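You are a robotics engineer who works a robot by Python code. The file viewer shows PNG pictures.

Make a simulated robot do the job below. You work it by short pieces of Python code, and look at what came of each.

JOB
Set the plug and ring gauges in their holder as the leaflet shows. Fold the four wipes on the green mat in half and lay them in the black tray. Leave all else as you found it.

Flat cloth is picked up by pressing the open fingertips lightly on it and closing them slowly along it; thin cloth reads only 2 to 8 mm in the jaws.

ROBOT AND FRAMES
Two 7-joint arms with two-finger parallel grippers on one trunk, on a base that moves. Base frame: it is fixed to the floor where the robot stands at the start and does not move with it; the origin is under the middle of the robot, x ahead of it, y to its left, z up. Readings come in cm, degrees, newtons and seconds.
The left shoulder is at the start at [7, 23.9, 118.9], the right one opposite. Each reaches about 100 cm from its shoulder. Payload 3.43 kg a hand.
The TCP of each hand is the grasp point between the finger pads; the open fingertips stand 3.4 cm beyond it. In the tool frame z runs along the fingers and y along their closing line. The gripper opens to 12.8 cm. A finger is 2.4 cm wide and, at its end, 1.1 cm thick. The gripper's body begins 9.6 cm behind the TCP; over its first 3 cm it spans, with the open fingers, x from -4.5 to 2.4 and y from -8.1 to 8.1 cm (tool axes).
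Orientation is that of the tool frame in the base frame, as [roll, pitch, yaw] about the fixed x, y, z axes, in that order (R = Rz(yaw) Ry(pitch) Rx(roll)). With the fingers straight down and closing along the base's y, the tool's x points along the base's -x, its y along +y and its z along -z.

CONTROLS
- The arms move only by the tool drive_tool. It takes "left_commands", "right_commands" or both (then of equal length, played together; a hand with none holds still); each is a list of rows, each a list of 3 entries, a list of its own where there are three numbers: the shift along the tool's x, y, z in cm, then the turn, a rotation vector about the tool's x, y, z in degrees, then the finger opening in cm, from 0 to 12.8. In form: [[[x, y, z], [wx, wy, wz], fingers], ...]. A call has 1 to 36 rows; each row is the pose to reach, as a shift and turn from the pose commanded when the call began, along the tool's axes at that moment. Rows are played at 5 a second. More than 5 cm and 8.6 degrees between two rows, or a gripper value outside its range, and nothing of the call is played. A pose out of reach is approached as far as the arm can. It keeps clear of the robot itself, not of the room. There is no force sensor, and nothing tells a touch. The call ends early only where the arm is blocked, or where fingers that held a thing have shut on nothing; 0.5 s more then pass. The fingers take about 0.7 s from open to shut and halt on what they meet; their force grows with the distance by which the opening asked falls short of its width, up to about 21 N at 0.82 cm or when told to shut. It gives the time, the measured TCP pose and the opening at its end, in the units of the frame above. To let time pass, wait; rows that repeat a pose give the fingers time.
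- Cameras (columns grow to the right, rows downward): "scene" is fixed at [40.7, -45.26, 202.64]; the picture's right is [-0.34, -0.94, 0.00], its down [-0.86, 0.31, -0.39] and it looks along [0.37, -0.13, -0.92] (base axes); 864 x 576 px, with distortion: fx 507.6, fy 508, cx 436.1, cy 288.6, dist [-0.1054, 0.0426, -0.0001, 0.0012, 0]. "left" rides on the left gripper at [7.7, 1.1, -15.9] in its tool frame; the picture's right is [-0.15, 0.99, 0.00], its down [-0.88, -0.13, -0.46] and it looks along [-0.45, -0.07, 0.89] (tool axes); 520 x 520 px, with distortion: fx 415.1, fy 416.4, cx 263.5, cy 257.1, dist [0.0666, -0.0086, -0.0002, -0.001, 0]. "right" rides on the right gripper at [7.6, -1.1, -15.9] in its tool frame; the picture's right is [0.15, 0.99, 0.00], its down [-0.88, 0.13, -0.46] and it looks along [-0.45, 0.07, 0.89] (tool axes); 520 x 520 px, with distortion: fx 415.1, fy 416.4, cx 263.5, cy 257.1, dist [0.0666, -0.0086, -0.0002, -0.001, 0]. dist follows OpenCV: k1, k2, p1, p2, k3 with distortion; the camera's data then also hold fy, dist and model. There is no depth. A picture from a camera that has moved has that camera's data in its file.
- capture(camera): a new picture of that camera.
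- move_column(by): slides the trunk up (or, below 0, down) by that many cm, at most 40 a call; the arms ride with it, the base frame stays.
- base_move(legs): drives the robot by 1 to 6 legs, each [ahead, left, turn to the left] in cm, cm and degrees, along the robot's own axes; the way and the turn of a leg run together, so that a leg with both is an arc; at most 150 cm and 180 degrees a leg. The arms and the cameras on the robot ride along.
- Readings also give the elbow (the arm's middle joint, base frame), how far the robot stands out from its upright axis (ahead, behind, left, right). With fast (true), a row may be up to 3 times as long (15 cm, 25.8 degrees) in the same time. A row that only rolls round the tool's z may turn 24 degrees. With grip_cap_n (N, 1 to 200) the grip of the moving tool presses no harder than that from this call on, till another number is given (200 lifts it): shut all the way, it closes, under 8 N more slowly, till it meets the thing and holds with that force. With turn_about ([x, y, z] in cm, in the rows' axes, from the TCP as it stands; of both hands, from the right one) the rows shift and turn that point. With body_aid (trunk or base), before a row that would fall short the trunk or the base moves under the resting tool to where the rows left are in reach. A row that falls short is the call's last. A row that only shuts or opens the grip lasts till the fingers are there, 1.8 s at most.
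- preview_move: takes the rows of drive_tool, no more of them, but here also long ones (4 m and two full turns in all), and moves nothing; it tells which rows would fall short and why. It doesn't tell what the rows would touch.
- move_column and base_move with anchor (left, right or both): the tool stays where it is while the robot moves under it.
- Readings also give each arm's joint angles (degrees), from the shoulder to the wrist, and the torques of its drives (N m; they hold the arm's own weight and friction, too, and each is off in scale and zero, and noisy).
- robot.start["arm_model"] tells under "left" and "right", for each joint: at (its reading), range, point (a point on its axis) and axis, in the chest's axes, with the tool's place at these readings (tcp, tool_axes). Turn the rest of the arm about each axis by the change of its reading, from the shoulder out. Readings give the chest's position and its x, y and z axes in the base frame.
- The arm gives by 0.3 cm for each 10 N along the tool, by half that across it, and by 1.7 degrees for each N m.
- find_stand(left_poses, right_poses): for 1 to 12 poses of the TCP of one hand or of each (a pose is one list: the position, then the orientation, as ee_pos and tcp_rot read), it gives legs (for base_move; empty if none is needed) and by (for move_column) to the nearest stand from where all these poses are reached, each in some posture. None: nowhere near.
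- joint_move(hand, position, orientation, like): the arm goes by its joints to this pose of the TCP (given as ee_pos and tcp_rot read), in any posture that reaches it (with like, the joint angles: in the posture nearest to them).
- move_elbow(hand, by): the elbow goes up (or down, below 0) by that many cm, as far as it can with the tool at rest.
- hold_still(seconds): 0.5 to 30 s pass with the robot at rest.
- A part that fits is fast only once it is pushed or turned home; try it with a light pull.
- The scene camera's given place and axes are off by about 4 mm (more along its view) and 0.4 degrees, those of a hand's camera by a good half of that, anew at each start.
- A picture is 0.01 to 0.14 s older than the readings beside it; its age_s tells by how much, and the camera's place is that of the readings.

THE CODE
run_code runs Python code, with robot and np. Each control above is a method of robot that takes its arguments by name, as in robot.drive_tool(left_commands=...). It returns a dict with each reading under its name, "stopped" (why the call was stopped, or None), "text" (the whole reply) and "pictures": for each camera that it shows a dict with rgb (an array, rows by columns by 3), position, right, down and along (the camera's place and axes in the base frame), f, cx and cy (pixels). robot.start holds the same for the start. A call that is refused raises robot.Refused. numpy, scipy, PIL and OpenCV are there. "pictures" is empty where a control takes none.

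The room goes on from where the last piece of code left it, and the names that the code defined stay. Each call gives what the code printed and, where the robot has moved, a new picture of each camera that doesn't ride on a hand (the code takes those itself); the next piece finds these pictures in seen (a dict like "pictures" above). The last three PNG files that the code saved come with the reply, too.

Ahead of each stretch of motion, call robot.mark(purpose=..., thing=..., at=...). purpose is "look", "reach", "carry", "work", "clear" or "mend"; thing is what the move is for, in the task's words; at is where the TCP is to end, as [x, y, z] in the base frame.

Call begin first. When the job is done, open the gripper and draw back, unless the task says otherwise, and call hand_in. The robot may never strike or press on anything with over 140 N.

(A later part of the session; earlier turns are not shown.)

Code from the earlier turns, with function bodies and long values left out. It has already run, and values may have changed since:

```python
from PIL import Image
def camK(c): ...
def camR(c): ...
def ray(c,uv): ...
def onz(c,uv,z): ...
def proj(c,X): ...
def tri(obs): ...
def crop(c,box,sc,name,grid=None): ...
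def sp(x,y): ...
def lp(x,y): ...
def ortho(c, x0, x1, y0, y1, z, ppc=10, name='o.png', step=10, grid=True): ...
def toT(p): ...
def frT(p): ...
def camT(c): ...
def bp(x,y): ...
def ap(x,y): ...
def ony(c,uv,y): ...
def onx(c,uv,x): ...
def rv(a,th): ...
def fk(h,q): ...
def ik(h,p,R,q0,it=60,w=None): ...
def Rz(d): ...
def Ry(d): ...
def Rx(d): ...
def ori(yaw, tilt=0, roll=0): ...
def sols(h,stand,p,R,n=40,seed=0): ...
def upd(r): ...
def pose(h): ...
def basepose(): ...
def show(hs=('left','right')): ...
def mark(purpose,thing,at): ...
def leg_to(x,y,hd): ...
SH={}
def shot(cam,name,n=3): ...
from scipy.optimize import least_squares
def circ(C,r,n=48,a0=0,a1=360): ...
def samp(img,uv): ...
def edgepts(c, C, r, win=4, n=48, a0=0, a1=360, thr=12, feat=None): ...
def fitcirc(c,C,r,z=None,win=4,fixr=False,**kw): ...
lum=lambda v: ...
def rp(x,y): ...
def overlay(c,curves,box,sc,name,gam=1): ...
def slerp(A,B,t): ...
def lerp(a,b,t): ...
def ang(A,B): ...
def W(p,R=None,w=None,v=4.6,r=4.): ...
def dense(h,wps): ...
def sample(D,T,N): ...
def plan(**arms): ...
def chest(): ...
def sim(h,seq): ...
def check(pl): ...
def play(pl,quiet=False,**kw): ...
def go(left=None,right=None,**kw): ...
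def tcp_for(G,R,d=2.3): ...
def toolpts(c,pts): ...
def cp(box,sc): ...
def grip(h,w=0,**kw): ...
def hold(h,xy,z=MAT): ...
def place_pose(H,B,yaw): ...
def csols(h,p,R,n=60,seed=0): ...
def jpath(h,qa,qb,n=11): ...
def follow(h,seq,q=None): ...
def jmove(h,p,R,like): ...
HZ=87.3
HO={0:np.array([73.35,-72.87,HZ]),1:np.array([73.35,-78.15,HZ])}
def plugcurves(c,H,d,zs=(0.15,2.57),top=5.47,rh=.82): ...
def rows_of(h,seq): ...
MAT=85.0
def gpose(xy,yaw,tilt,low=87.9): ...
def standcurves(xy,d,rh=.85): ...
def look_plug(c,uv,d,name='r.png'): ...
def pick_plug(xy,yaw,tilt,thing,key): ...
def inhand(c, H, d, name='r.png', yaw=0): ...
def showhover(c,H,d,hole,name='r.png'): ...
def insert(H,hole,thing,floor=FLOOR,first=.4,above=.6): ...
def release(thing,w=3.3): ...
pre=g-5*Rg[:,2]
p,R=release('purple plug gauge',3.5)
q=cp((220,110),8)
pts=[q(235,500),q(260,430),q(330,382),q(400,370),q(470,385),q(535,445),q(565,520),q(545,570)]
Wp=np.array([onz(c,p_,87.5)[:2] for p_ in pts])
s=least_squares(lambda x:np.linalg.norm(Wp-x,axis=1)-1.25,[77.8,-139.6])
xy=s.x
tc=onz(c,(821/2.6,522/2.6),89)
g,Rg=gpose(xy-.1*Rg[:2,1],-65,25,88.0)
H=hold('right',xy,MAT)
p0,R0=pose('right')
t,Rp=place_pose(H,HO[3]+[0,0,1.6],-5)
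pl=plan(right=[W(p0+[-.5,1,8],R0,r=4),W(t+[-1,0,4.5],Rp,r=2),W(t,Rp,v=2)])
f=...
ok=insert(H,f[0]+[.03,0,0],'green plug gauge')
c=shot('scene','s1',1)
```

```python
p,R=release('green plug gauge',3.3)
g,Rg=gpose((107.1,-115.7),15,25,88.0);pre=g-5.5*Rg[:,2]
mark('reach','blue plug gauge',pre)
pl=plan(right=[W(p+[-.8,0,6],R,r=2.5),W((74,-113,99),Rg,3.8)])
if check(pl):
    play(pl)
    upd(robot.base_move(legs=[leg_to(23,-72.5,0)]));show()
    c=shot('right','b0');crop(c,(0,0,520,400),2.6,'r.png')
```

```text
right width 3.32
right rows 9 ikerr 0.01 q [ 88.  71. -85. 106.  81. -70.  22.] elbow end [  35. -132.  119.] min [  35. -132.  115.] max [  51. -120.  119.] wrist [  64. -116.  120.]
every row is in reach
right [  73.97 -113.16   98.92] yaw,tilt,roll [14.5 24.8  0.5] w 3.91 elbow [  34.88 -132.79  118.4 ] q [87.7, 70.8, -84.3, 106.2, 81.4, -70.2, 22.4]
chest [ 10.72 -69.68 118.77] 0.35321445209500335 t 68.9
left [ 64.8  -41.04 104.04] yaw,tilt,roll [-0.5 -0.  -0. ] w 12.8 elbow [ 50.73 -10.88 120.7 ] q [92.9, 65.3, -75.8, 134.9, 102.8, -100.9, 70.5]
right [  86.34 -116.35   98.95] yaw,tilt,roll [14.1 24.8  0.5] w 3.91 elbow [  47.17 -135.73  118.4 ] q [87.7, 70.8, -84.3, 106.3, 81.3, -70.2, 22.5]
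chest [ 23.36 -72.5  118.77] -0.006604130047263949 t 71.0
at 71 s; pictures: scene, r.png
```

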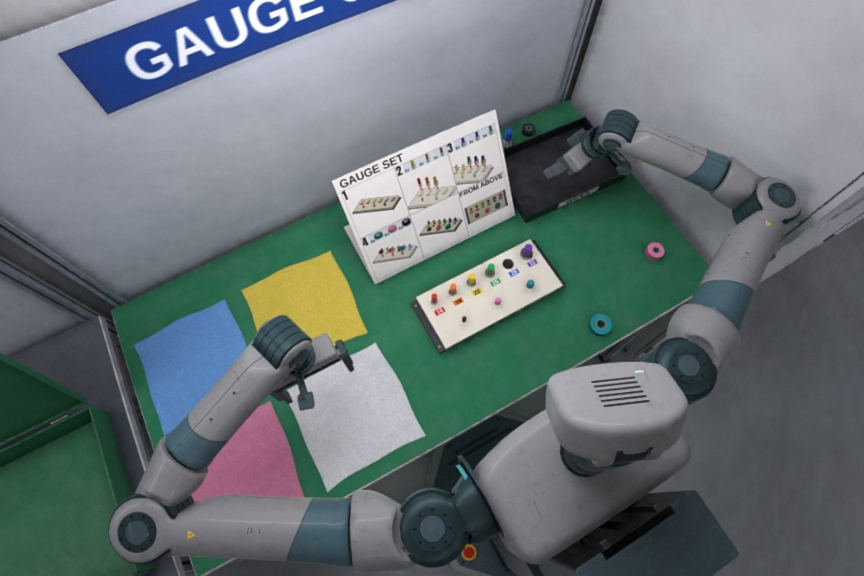

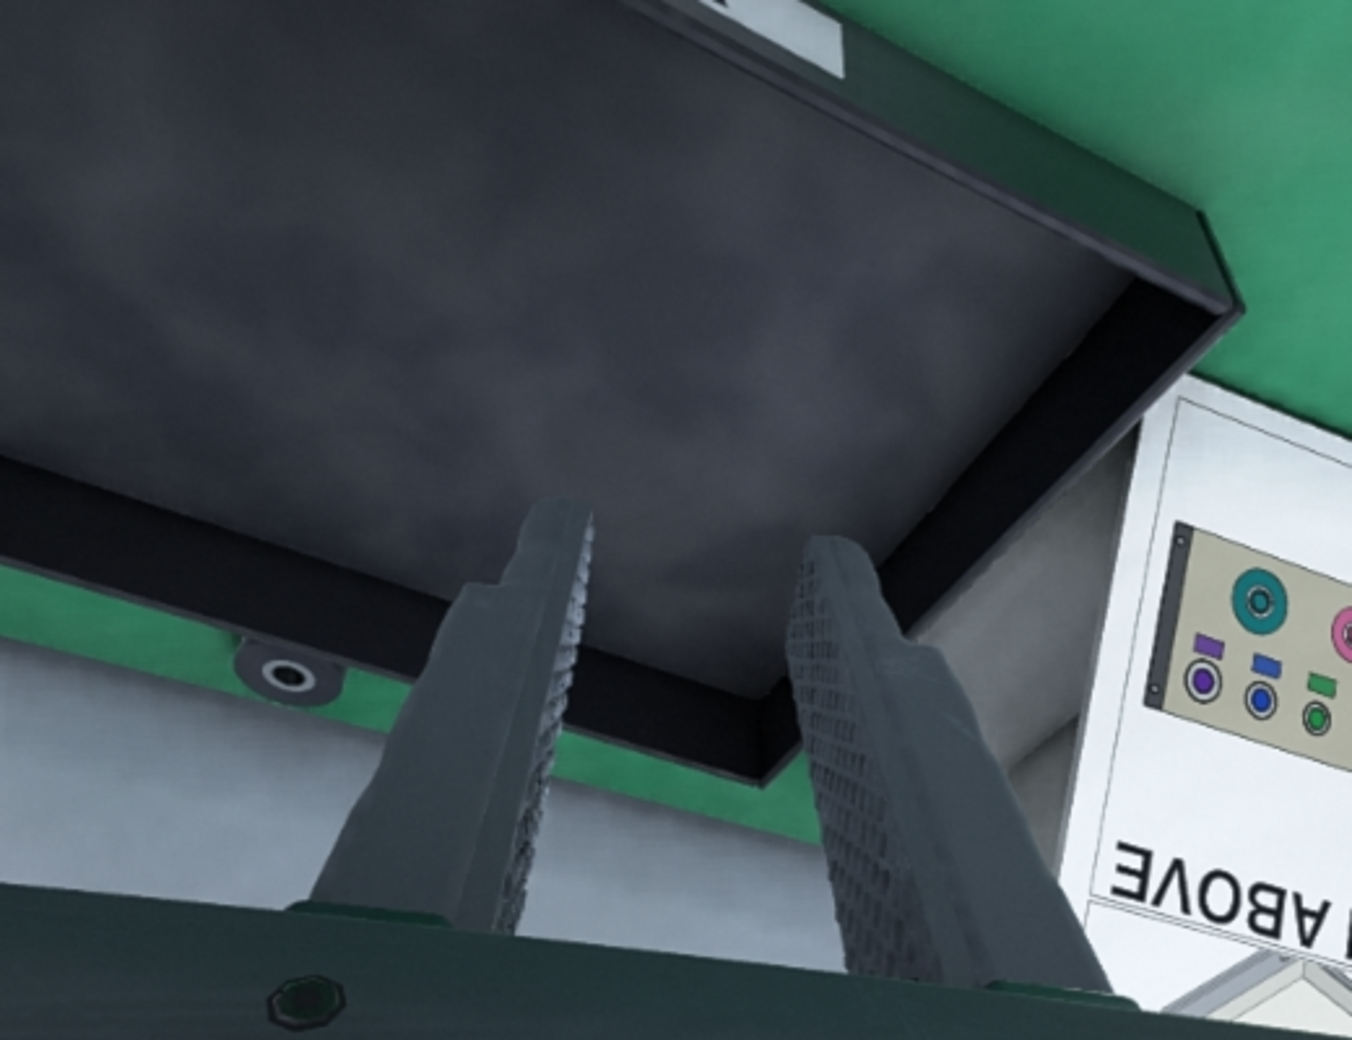

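```python
c=SH['b0'];k=lambda x,y:(x/2.6-.5,y/2.6-.5)
print('tray FL base',onz(c,k(1201,210),85),'top',onz(c,k(1246,311),89),'BL top',onz(c,k(763,789),89),'BL floor',onz(c,k(762,699),85.3),'back top',onz(c,k(0,562),89))
print('leaflet foot',onz(c,k(1189,373),85),'ring',onz(c,k(289,675),86.9))
pl=plan(right=[W(pre,Rg,3.8)])
if check(pl):
    mark('reach','blue plug gauge',pre);play(pl)
    c=shot('right','b1');crop(c,(0,0,520,400),2.6,'r.png')
```

```text
tray FL base [  82.07 -105.81   85.  ] top [  82.08 -105.76   89.  ] BL top [ 103.98 -106.79   89.  ] BL floor [ 103.53 -107.08   85.3 ] back top [ 102.68 -131.69   89.  ]
leaflet foot [  85.72 -102.84   85.  ] ring [ 107.69 -123.8    86.9 ]
right rows 6 ikerr 0.01 q [ 86.  48. -84.  65.  86. -67.   2.] elbow end [  61. -126.  117.] min [  48. -135.  117.] max [  61. -126.  118.] wrist [  94. -119.  118.]
every row is in reach
right [ 103.85 -116.56   96.57] yaw,tilt,roll [14.8 24.9  0.5] w 3.91 elbow [  60.79 -126.33  117.  ] q [86.2, 48.5, -83.3, 66.4, 85.3, -67.3, 2.9]
chest [ 23.47 -72.46 118.7 ] -0.006604130047263949 t 72.6
at 73 s; pictures: scene, r.png
```

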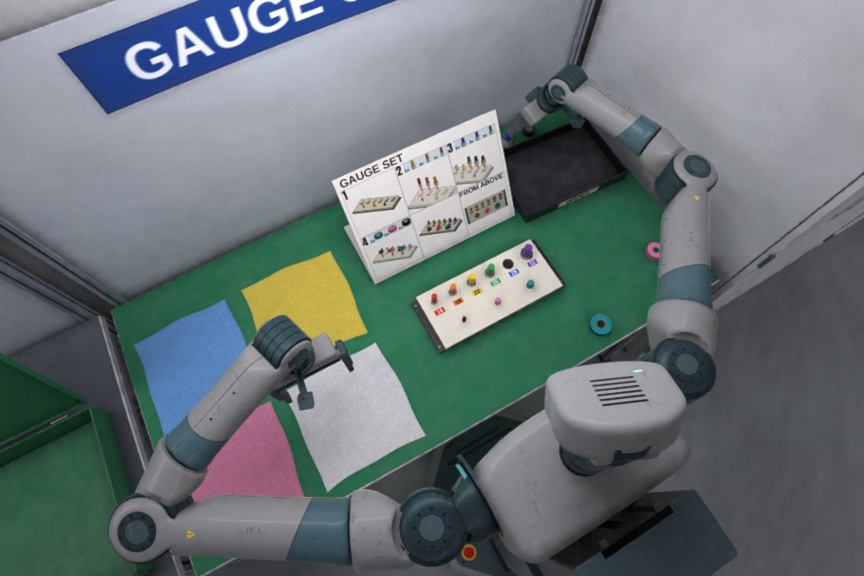

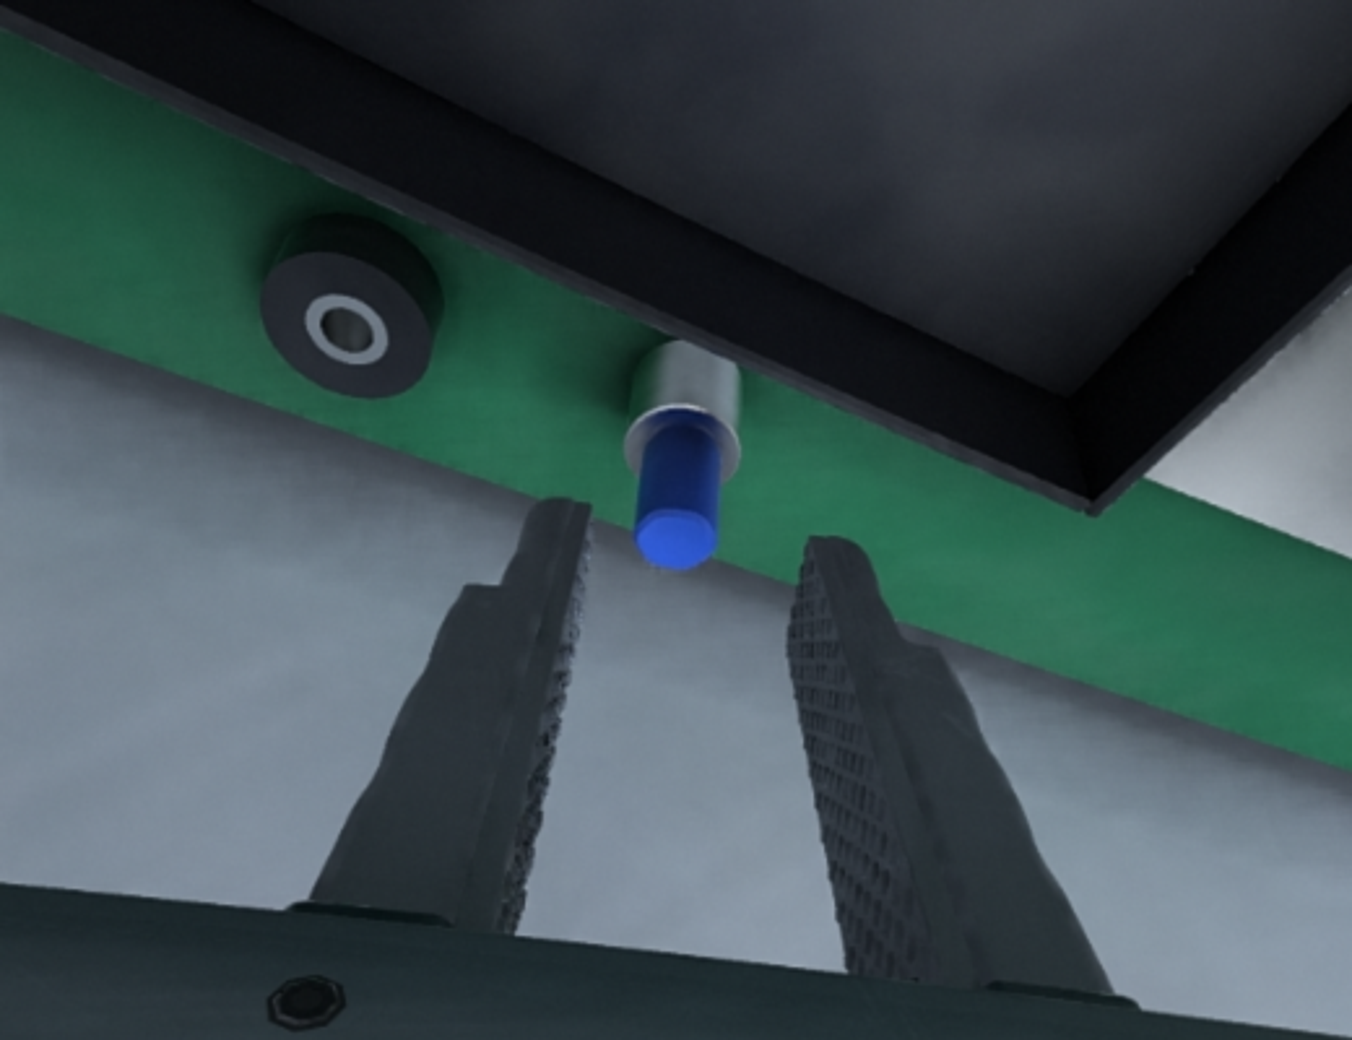

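```python
c=SH['b1'];xy=look_plug(c,k(676,540),2.8,'l.png')
BR=onz(c,k(347,328),86.9);print('black ring',tri([(SH['b0'],k(289,675)),(c,k(347,328))]),fitcirc(c,BR,.85,feat=lambda v:-v.mean(1),win=3))
g,Rg=gpose(xy-.1*Rg[:2,1],15,16,87.95)
pl=plan(right=[W(g+[-.8,-.2,3.2],Rg,3.5,v=3,r=1.5),W(g,Rg,3.4,v=2)])
if check(pl):
    mark('reach','blue plug gauge',g);play(pl);grip('right');show(['right'])
    H=hold('right',xy,MAT);H['cam']=shot('right','b2',1)
    p0,R0=pose('right');HO[4]=np.array([73.48,-94.2,HZ])
    t,Rp=place_pose(H,HO[4]+[0,0,1.8],5)
    pl=plan(right=[W(p0+[-1,0,8.5],R0,r=4),W((82,-113,100.3),R0,r=7),W(t+[0,0,4.6],Rp,r=2),W(t,Rp,v=2)]);check(pl)
```

```text
[ 107.33 -115.73   90.5 ]
black ring (array([ 107.96, -123.81,   86.72]), [0.01, 0.01]) (array([ 107.88, -123.76,   86.9 ]), np.float64(0.8990907962047892), 48, 0.0035715542820250468)
right rows 5 ikerr 0.02 q [ 85.  36. -85.  42.  88. -72.  -9.] elbow end [  67. -118.  116.] min [  62. -125.  116.] max [  67. -118.  117.] wrist [ 100. -118.  114.]
every row is in reach
right [ 106.89 -116.     91.53] yaw,tilt,roll [15.3 15.8 -0.5] w 3.52 elbow [  66.37 -119.1   115.6 ] q [84.6, 36.2, -84.1, 44.4, 86.6, -72.8, -7.4]
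chest [ 23.53 -72.43 118.7 ] -0.006604130047263949 t 74.1
right width 1.84
right [ 106.88 -115.98   91.53] yaw,tilt,roll [15.4 16.1 -0.6] w 1.84 elbow [  66.26 -119.19  115.6 ] q [84.5, 36.4, -84.1, 44.9, 86.4, -72.5, -7.2]
chest [ 23.5  -72.42 118.7 ] 0.0056035859103748965 t 75.2
right rows 15 ikerr 0.02 q [ 88.  52. -88. 135.  73. -88.  78.] elbow end [  59. -128.  118.] min [  50. -134.  116.] max [  67. -119.  120.] wrist [ 66. -95. 118.]
every row is in reach
at 75 s; pictures: scene, l.png
```

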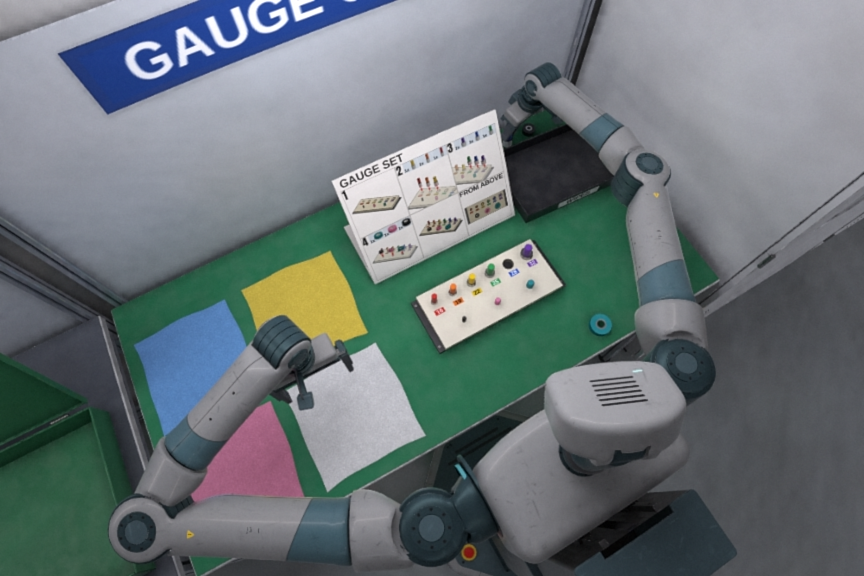

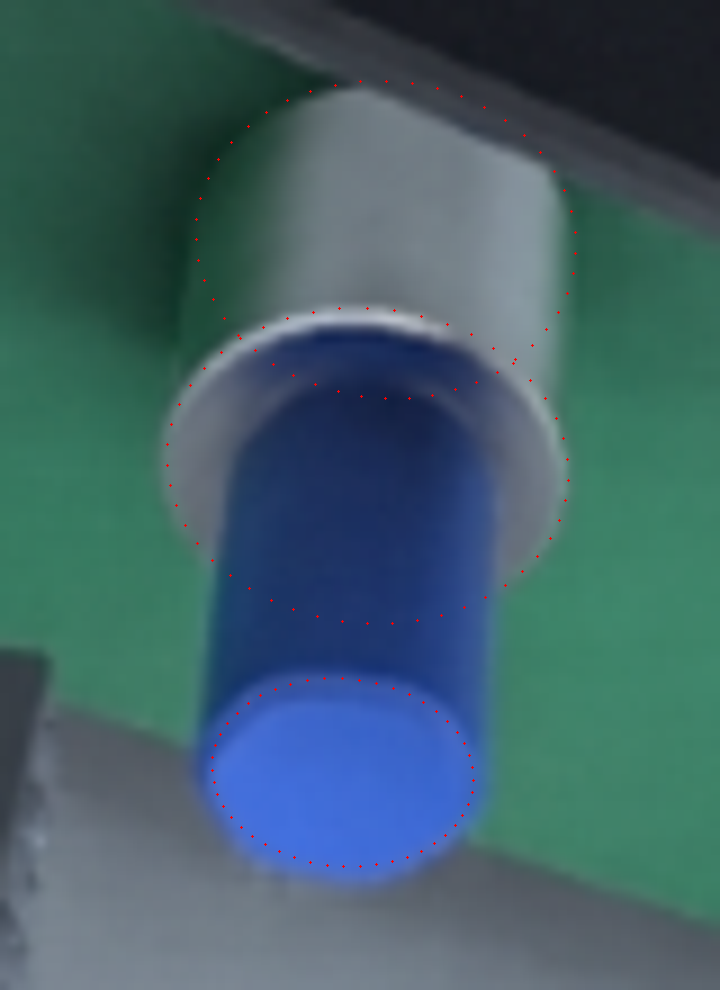

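```python
mark('carry','blue plug gauge',t);play(pl)
c=shot('right','b3');H['b']=inhand(c,H,2.8)
f=fitcirc(c,HO[4],1.487,feat=lum,a0=95,a1=275,fixr=True);print(f)
showhover(c,H,2.8,f[0]);crop(c,(0,0,520,400),2,'l.png');
```

```text
right [ 73.01 -94.31  95.7 ] yaw,tilt,roll [ 4.9 16.2 -0.4] w 1.82 elbow [  59.23 -127.9   118.3 ] q [88.8, 51.4, -89.1, 135.5, 73.3, -87.9, 79.4]
chest [ 23.43 -72.42 118.79] -0.0009436501880755085 t 78.7
rim (array([ 107.35, -115.76,   85.  ]), 1.4, 44, 0.004041919484062406) was [ 107.33 -115.73   85.  ]
(array([ 73.45, -94.16,  87.3 ]), 1.487, 48, 0.008824112775361659)
end [ 73.52 -94.16  89.17] hole [ 73.45 -94.16  87.3 ]
at 79 s; pictures: scene, r.png, l.png
```

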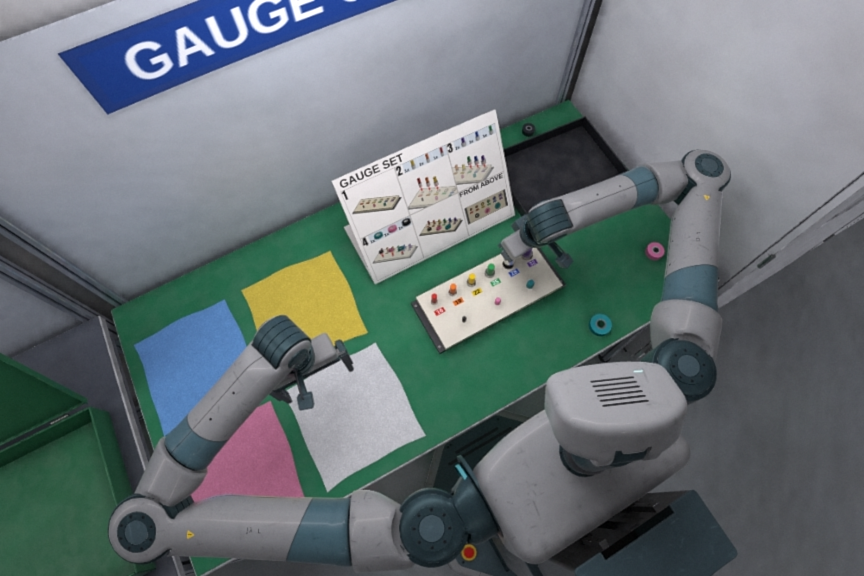

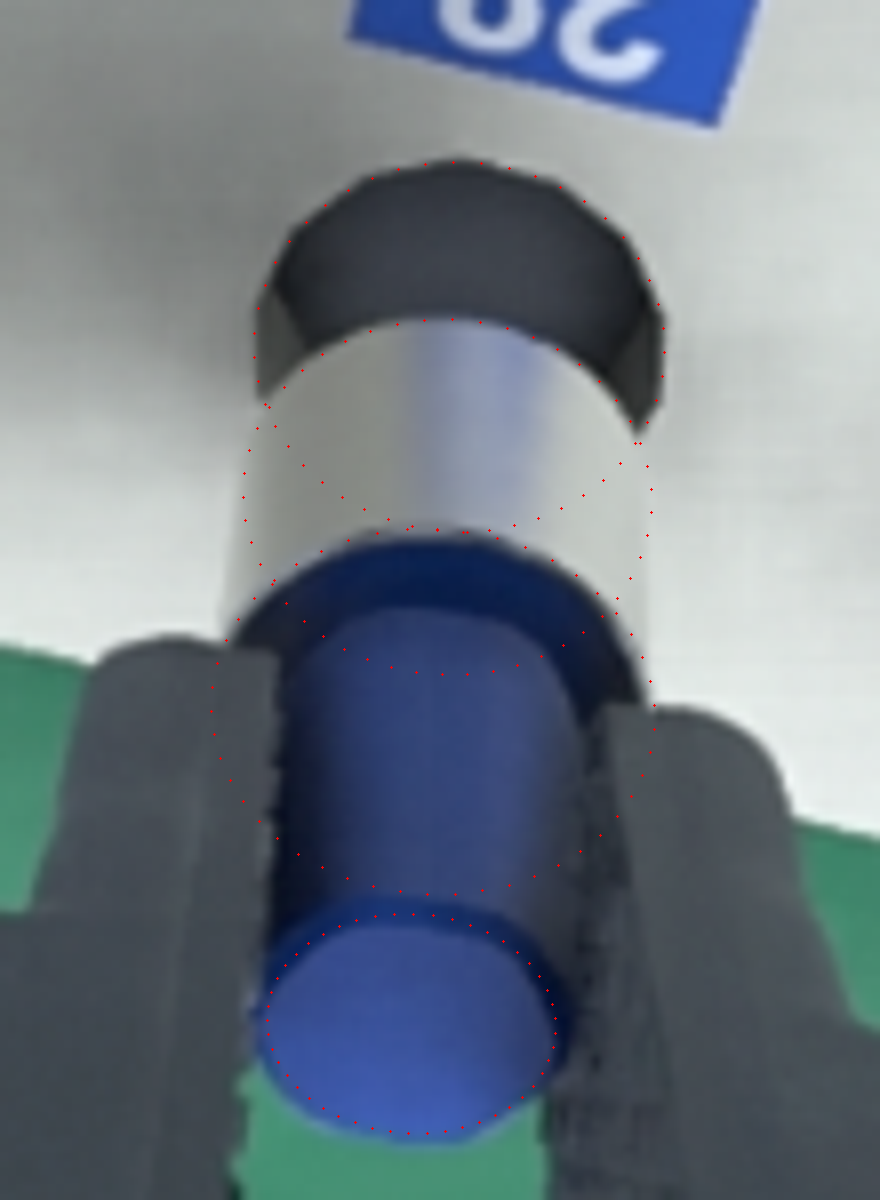

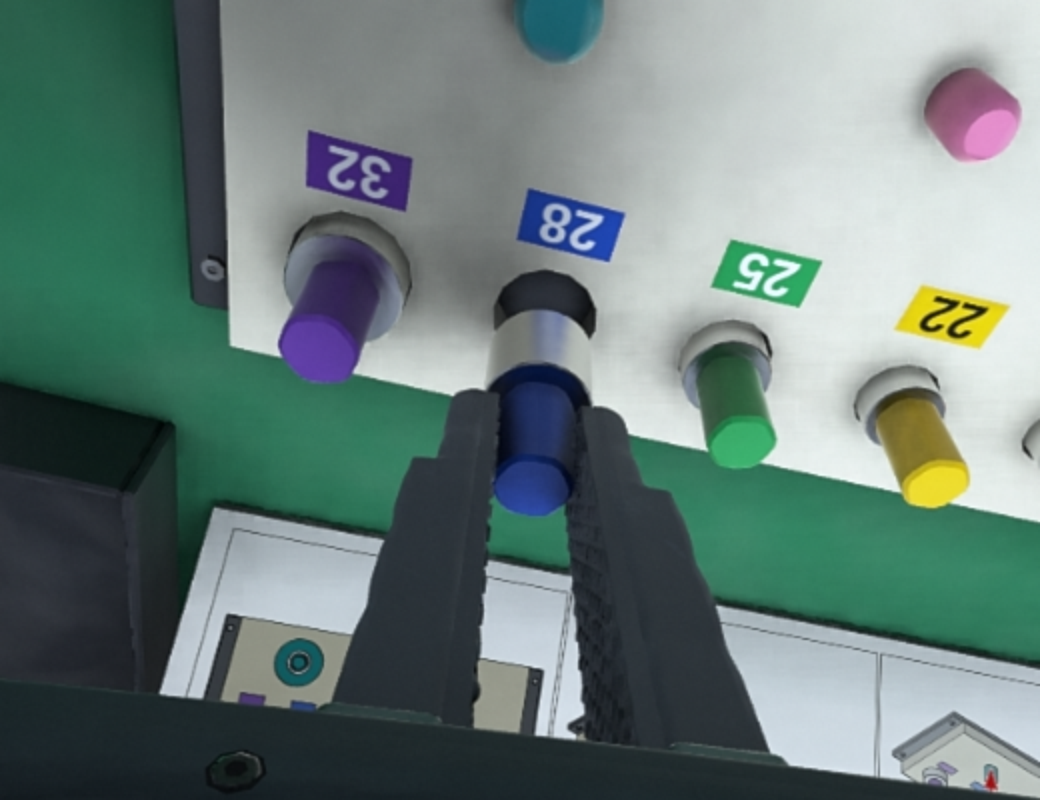

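```python
ok=insert(H,f[0]+[.02,0,0],'blue plug gauge');print(ok)
ims=[crop(SH['r4'],(260,20,310,80),8,'t.png'),crop(SH['r4'],(415,0,465,60),8,'t.png'),crop(SH['b3'],(460,25,510,85),8,'t.png'),crop(SH['d1'],(425,295,475,355),8,'t.png')]
Image.fromarray(np.hstack([np.array(i) for i in ims])).save('a.png')
crop((255*(SH['b1']['rgb']/255.)**.6).astype('u1'),(85,70,185,165),9,'r.png');
```

```text
end [ 73.45 -94.15  86.84] lag -0.05877321324774698 [20.2, -0.01, 8.33, 0.43, -0.3, 0.05, 0.04]
end [ 73.48 -94.17  85.81] [18.38, 1.11, 6.47, 1.15, -0.01, -0.08, 0.08]
True
at 81 s; pictures: scene, t.png, a.png, r.png
```

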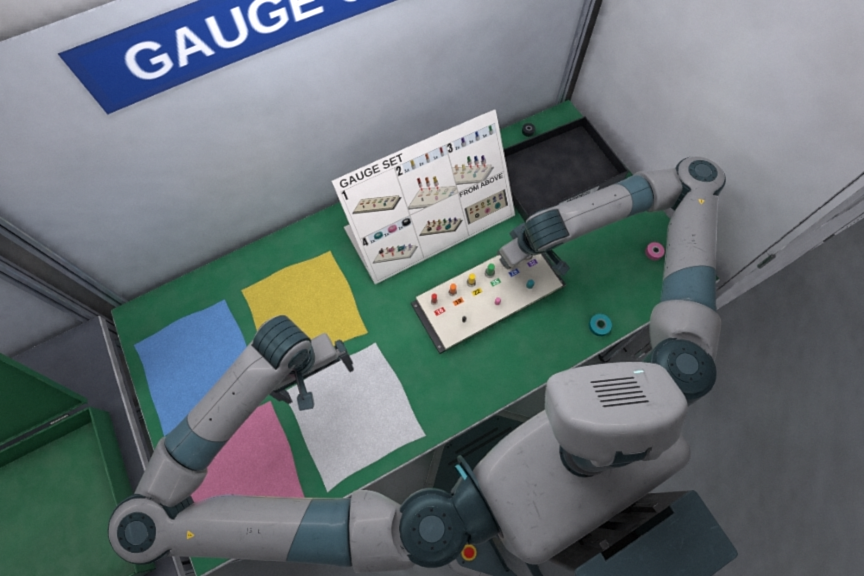

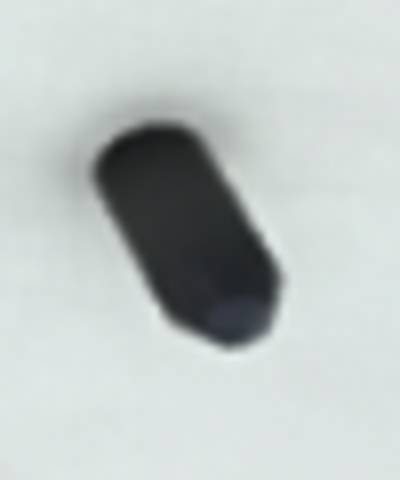

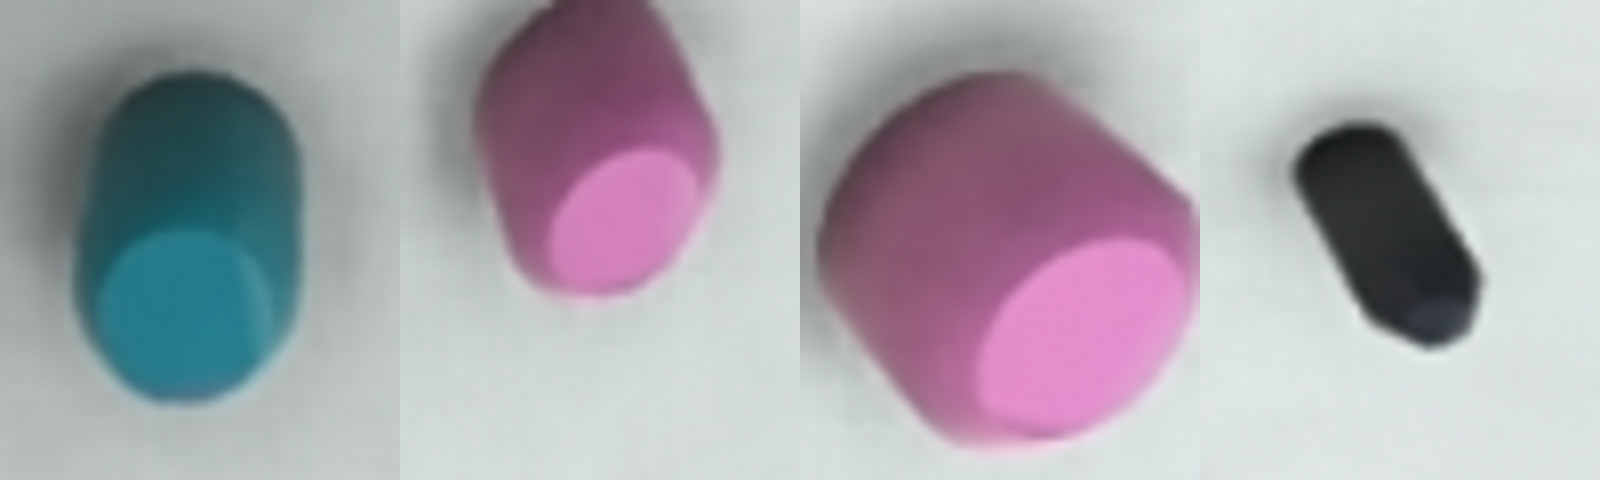

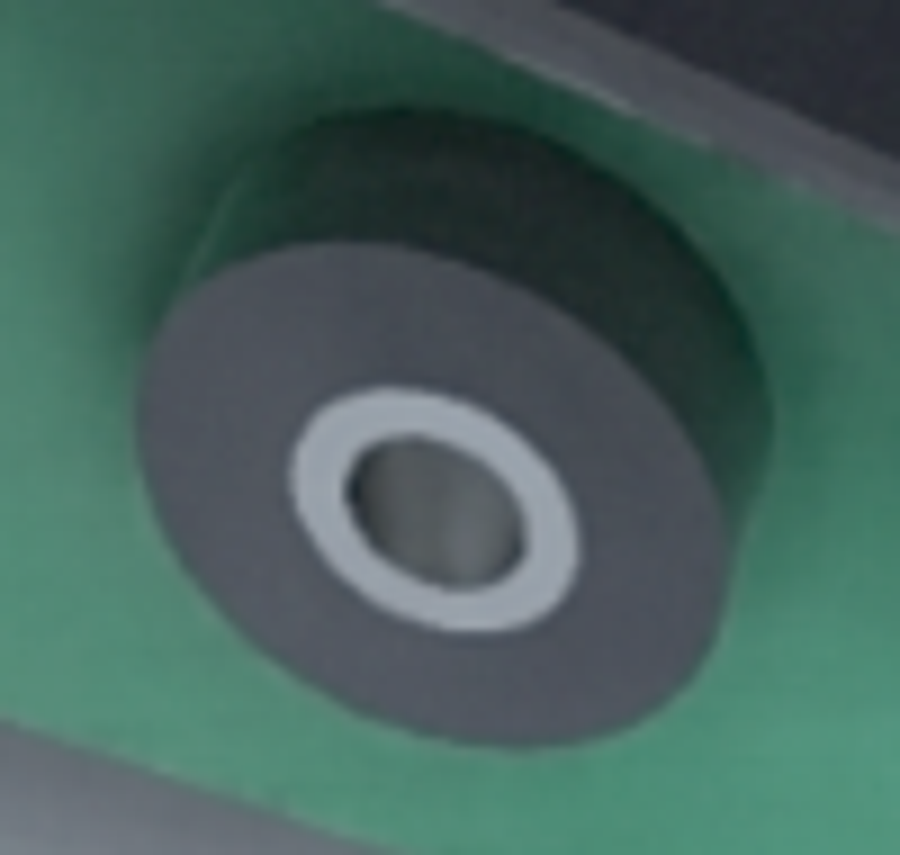

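```python
def fitstack(c,groups,x0):
    # groups: (pixels, z or None, radius or None); common axis
    def f(x):
        r=[];i=2
        for pts,z,rad in groups:
            if z is None: z=x[i];i+=1
            if rad is None: rad=x[i];i+=1
            r+=[np.linalg.norm(onz(c,p,z)[:2]-x[:2])-rad for p in pts]
        return r
    s=least_squares(f,x0);return s.x,np.abs(s.fun).max()
q=cp((260,20),8)
print('teal',fitstack(SH['r4'],[([q(100,130),q(140,85),q(200,70),q(260,92),q(298,150)],87.3,None),([q(98,310),q(130,252),q(195,228),q(250,255),q(272,320),q(235,385),q(175,402),q(120,372)],None,None)],[66,-96,.9,89.3,.7]))
q=cp((460,25),8)
print('pink',fitstack(SH['b3'],[([q(18,245),q(50,160),q(120,95),q(200,70),q(245,85)],87.3,None),([q(177,370),q(205,295),q(270,248),q(340,240),q(385,290),q(360,370),q(290,428),q(215,425)],None,None)],[66,-86,.7,89.3,.5]))
q=cp((425,295),8)
print('black',fitstack(SH['d1'],[([q(93,172),q(115,138),q(160,121),q(195,133)],87.3,None),([q(205,322),q(225,298),q(255,298),q(270,315),q(258,340),q(230,348)],None,None)],[66,-77,.45,89.3,.25]))
q=cp((85,70),9)
print('ring',fitstack(SH['b1'],[([q(300,130),q(420,107),q(560,137),q(690,245),q(772,410)],85,None),([q(137,420),q(200,275),q(350,241),q(520,288),q(660,410),q(728,560),q(680,695),q(520,748),q(350,708),q(200,590)],None,None)],[108,-123.8,1.85,86.7,1.85]))
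print(fitcirc(SH['b1'],(107.96,-123.8,86.7),.55,feat=lum,win=2.5))
```

```text
teal (array([ 65.74, -95.74,   0.91,  89.46,   0.69]), np.float64(0.021055997302435236))
pink (array([ 65.69, -86.14,   0.69,  89.47,   0.5 ]), np.float64(0.02682009095483584))
black (array([ 65.89, -76.6 ,   0.51,  89.42,   0.3 ]), np.float64(0.026990154323622173))
ring (array([ 108.1 , -123.81,    1.88,   86.61,    1.9 ]), np.float64(0.04380053317043475))
(array([ 108.04, -123.78,   86.7 ]), np.float64(0.5851589619045973), 48, 0.0034632278140616646)
at 81 s; pictures: none, as the robot has not moved
```

```python
PEG={'black':np.array([65.8,-76.6]),'pink':np.array([65.72,-86.14]),'teal':np.array([65.7,-95.7])}
def rpose(xy,yaw,tilt,low=85.25):
    R=ori(yaw,tilt);s=np.radians(tilt);fw=Rz(yaw)@[1,0,0]
    tip=np.array([xy[0],xy[1],low+1.2*abs(np.sin(s))])+fw*(0.7*np.sin(s))-.1*R[:,1]
    return tip-3.4*R[:,2],R
p,R=pose('right')
g,Rg=rpose((108.08,-123.8),-8,24);pre=g+[-2,.3,5.5]
pl=plan(right=[W(p+[-.5,0,6],R,r=2.5),W((80,-115,98.3),ori(0,20),5,r=8),W(pre,Rg,6),W(g,Rg)]);check(pl)
p,R=release('blue plug gauge',3.3)
pl=plan(right=[W(p+[-.5,0,6],R,r=2.5),W((80,-115,98.3),ori(0,20),5,r=8),W(pre,Rg,6)])
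if check(pl):
    mark('reach','black ring gauge',pre);play(pl)
    c=shot('right','k1');crop(c,(0,0,520,400),2.6,'r.png')
    print(fitcirc(c,(108.08,-123.8,86.6),.9,feat=lambda v:-v.mean(1),win=4))
```

```text
right rows 15 ikerr 0.02 q [ 81.  42. -86.  47.  81. -61.  15.] elbow end [  64. -122.  114.] min [  47. -135.  114.] max [  64. -122.  119.] wrist [  97. -122.  110.]
every row is in reach
right width 3.32
right rows 14 ikerr 0.02 q [ 86.  47. -86.  57.  79. -66.  20.] elbow end [  62. -125.  117.] min [  47. -135.  117.] max [  62. -125.  119.] wrist [  95. -122.  116.]
every row is in reach
right [ 104.85 -123.57   94.29] yaw,tilt,roll [-8.  23.9 -0.3] w 6.02 elbow [  61.39 -125.71  117.1 ] q [86.4, 47.4, -87.3, 59.1, 79.0, -66.2, 21.7]
chest [ 23.45 -72.48 118.85] -0.006604130047263949 t 85.1
(array([ 108.14, -123.81,   86.6 ]), np.float64(0.9138813567319205), 48, 0.0036770902618530332)
at 85 s; pictures: scene, r.png
```

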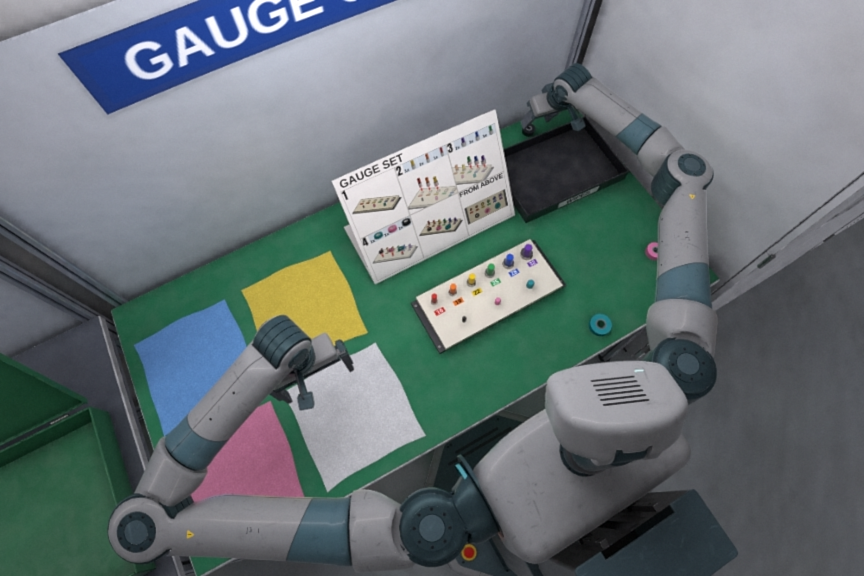

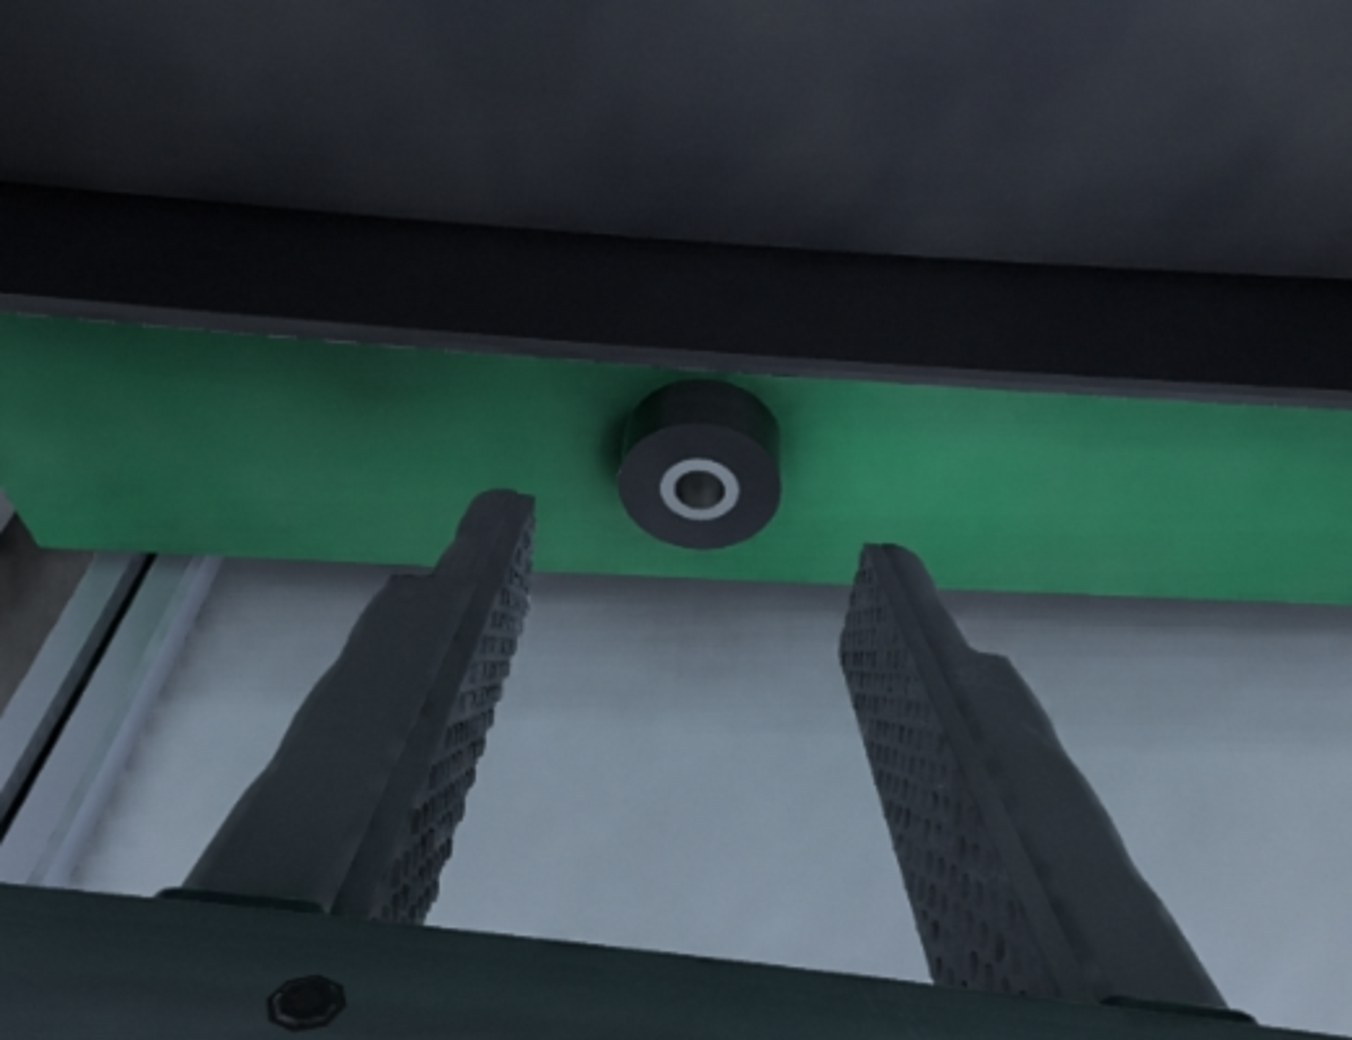

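```python
def pick_ring(xy,yaw,tilt,dia,thing,key):
    g,Rg=rpose(xy,yaw,tilt);mark('reach',thing,g)
    go(right=[W(g-2.2*Rg[:,2],Rg,dia+1.8,v=3,r=1.5),W(g,Rg,dia+1.5,v=1.6)]);grip('right');show(['right'])
    Hh=hold('right',xy,MAT);Hh['cam']=shot('right',key,2);return Hh
H=pick_ring((108.14,-123.81),-8,24,3.8,'black ring gauge','k2')
c=H['cam'];print(fitcirc(c,(108.14,-123.81,86.6),.9,feat=lambda v:-v.mean(1),win=4));crop(c,(170,120,370,300),5,'r.png')
p0,R0=pose('right')
t,Rp=place_pose(H,[*PEG['black'],90.9],-30)
pl=plan(right=[W(p0+[-1,0,8],R0,r=3.5),W((82,-117,98),R0,r=8),W((77,-92,98),ori(-20,24),r=8),W(t+[0,0,2.3],Rp,r=1.5),W(t,Rp,v=2)]);check(pl)
```

```text
right [ 107.16 -123.66   88.91] yaw,tilt,roll [-8.2 24.1  0.2] w 5.42 elbow [  63.55 -122.91  114.1 ] q [81.6, 42.4, -85.9, 48.8, 79.8, -61.2, 16.5]
chest [ 23.49 -72.47 118.8 ] -0.0009436501880755085 t 87.0
right width 3.66
right [ 107.2  -123.65   88.92] yaw,tilt,roll [-8.2 23.8  0.2] w 3.66 elbow [  63.68 -122.73  114.1 ] q [81.6, 42.1, -85.8, 48.3, 80.0, -61.5, 16.1]
chest [ 23.47 -72.46 118.8 ] -0.006604130047263949 t 87.9
(array([ 108.26, -123.71,   86.6 ]), np.float64(0.9140298477416839), 48, 0.002531983794705095)
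right rows 20 ikerr 0.02 q [  86.   11.  -91.  135.   74. -113.  151.] elbow end [  73. -101.  116.] min [  48. -135.  114.] max [  73. -101.  119.] wrist [ 57. -71. 116.]
every row is in reach
at 88 s; pictures: scene, r.png
```

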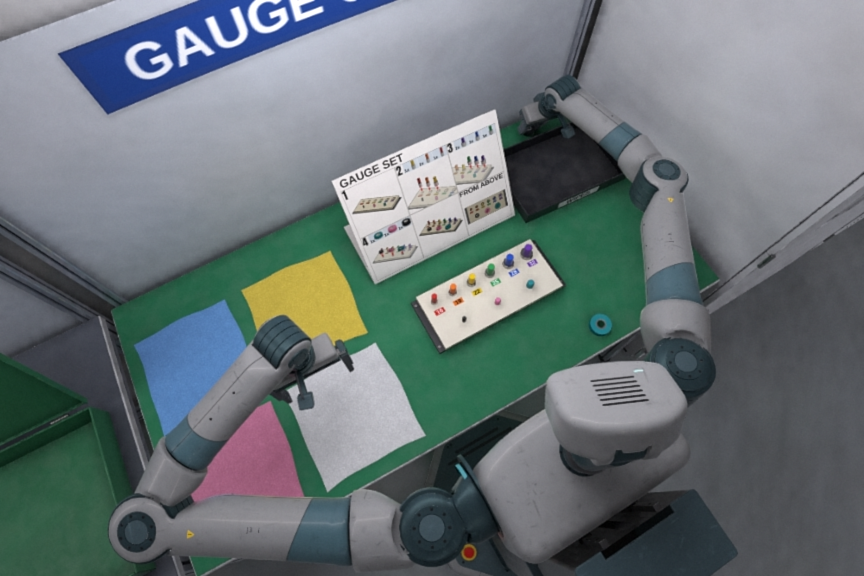

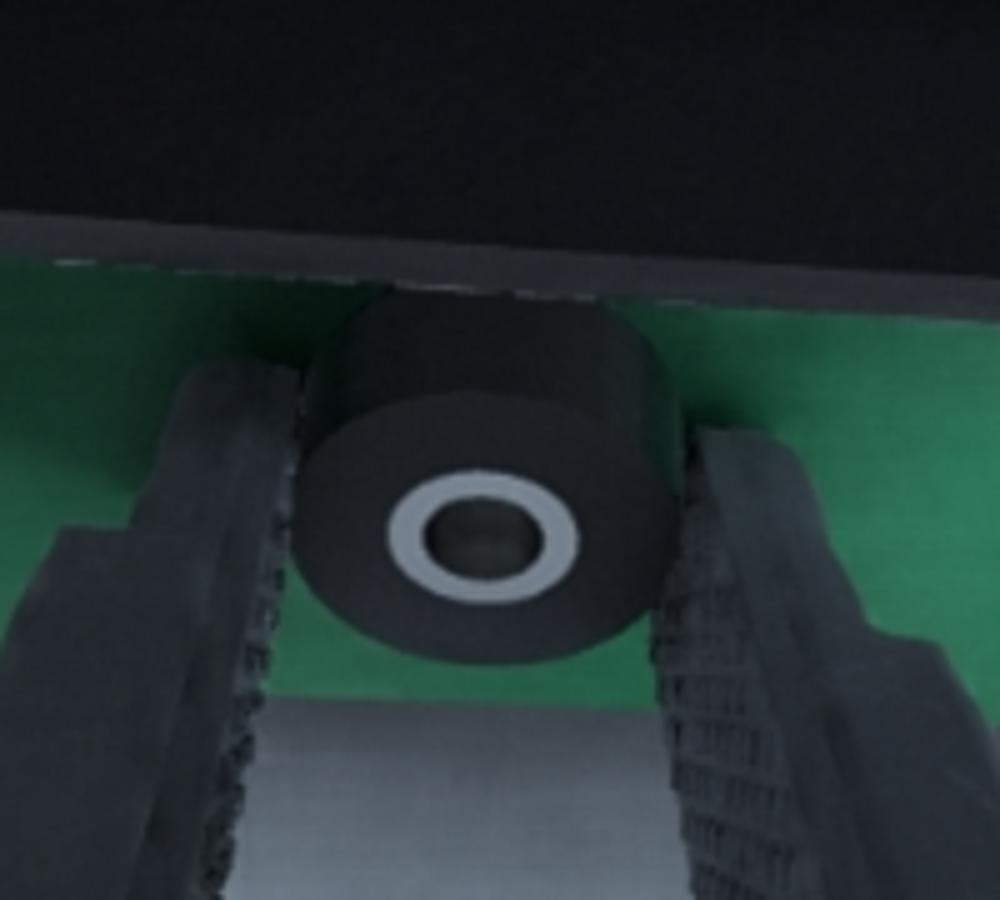

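```python
H['b']=hold('right',(108.26,-123.71),MAT)['b']
t,Rp=place_pose(H,[*PEG['black'],91.2],0)
mark('carry','black ring gauge',t)
go(right=[W(p0+[-1,0,7],R0,r=3),W(p0+[-5,.5,8.5],R0)])
upd(robot.base_move(legs=[leg_to(8,-70,0)]));show()
pl=plan(right=[W((72,-108,97.6),Rp,r=10),W(t+[-.5,-1,2.2],Rp,r=1.5),W(t,Rp,v=2)])
if check(pl):
    play(pl);c=shot('right','k3');crop(c,(0,0,520,400),2.6,'r.png')
```

```text
right [ 102.14 -123.12   97.42] yaw,tilt,roll [-8.2 23.8  0.2] w 3.66 elbow [  59.   -128.07  118.4 ] q [88.8, 51.9, -86.9, 68.2, 78.4, -69.8, 26.0]
chest [ 23.5  -72.49 118.79] -5.726434925746491e-05 t 89.5
left [ 49.93 -38.59 103.96] yaw,tilt,roll [-0.5 -0.1 -0. ] w 12.8 elbow [ 35.63  -8.41 120.9 ] q [93.5, 65.4, -76.6, 135.0, 102.8, -100.6, 70.5]
right [  87.16 -120.67   97.33] yaw,tilt,roll [-8.2 23.8  0.2] w 3.66 elbow [  44.   -125.62  118.4 ] q [88.8, 51.9, -86.9, 68.2, 78.4, -69.8, 26.0]
chest [  8.53 -70.03 118.79] -0.012264784923286486 t 91.6
right rows 14 ikerr 0.01 q [ 88.  27. -91. 122.  63. -91.  94.] elbow end [  55. -111.  117.] min [  38. -130.  117.] max [  55. -111.  119.] wrist [ 55. -77. 117.]
every row is in reach
right [ 64.67 -76.63  95.17] yaw,tilt,roll [ 0.  23.7  0.3] w 3.66 elbow [  54.53 -110.67  117.2 ] q [87.5, 27.2, -90.3, 122.4, 63.5, -91.8, 94.8]
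chest [  8.46 -69.88 118.87] -0.012264784923286486 t 95.7
at 96 s; pictures: scene, r.png
```

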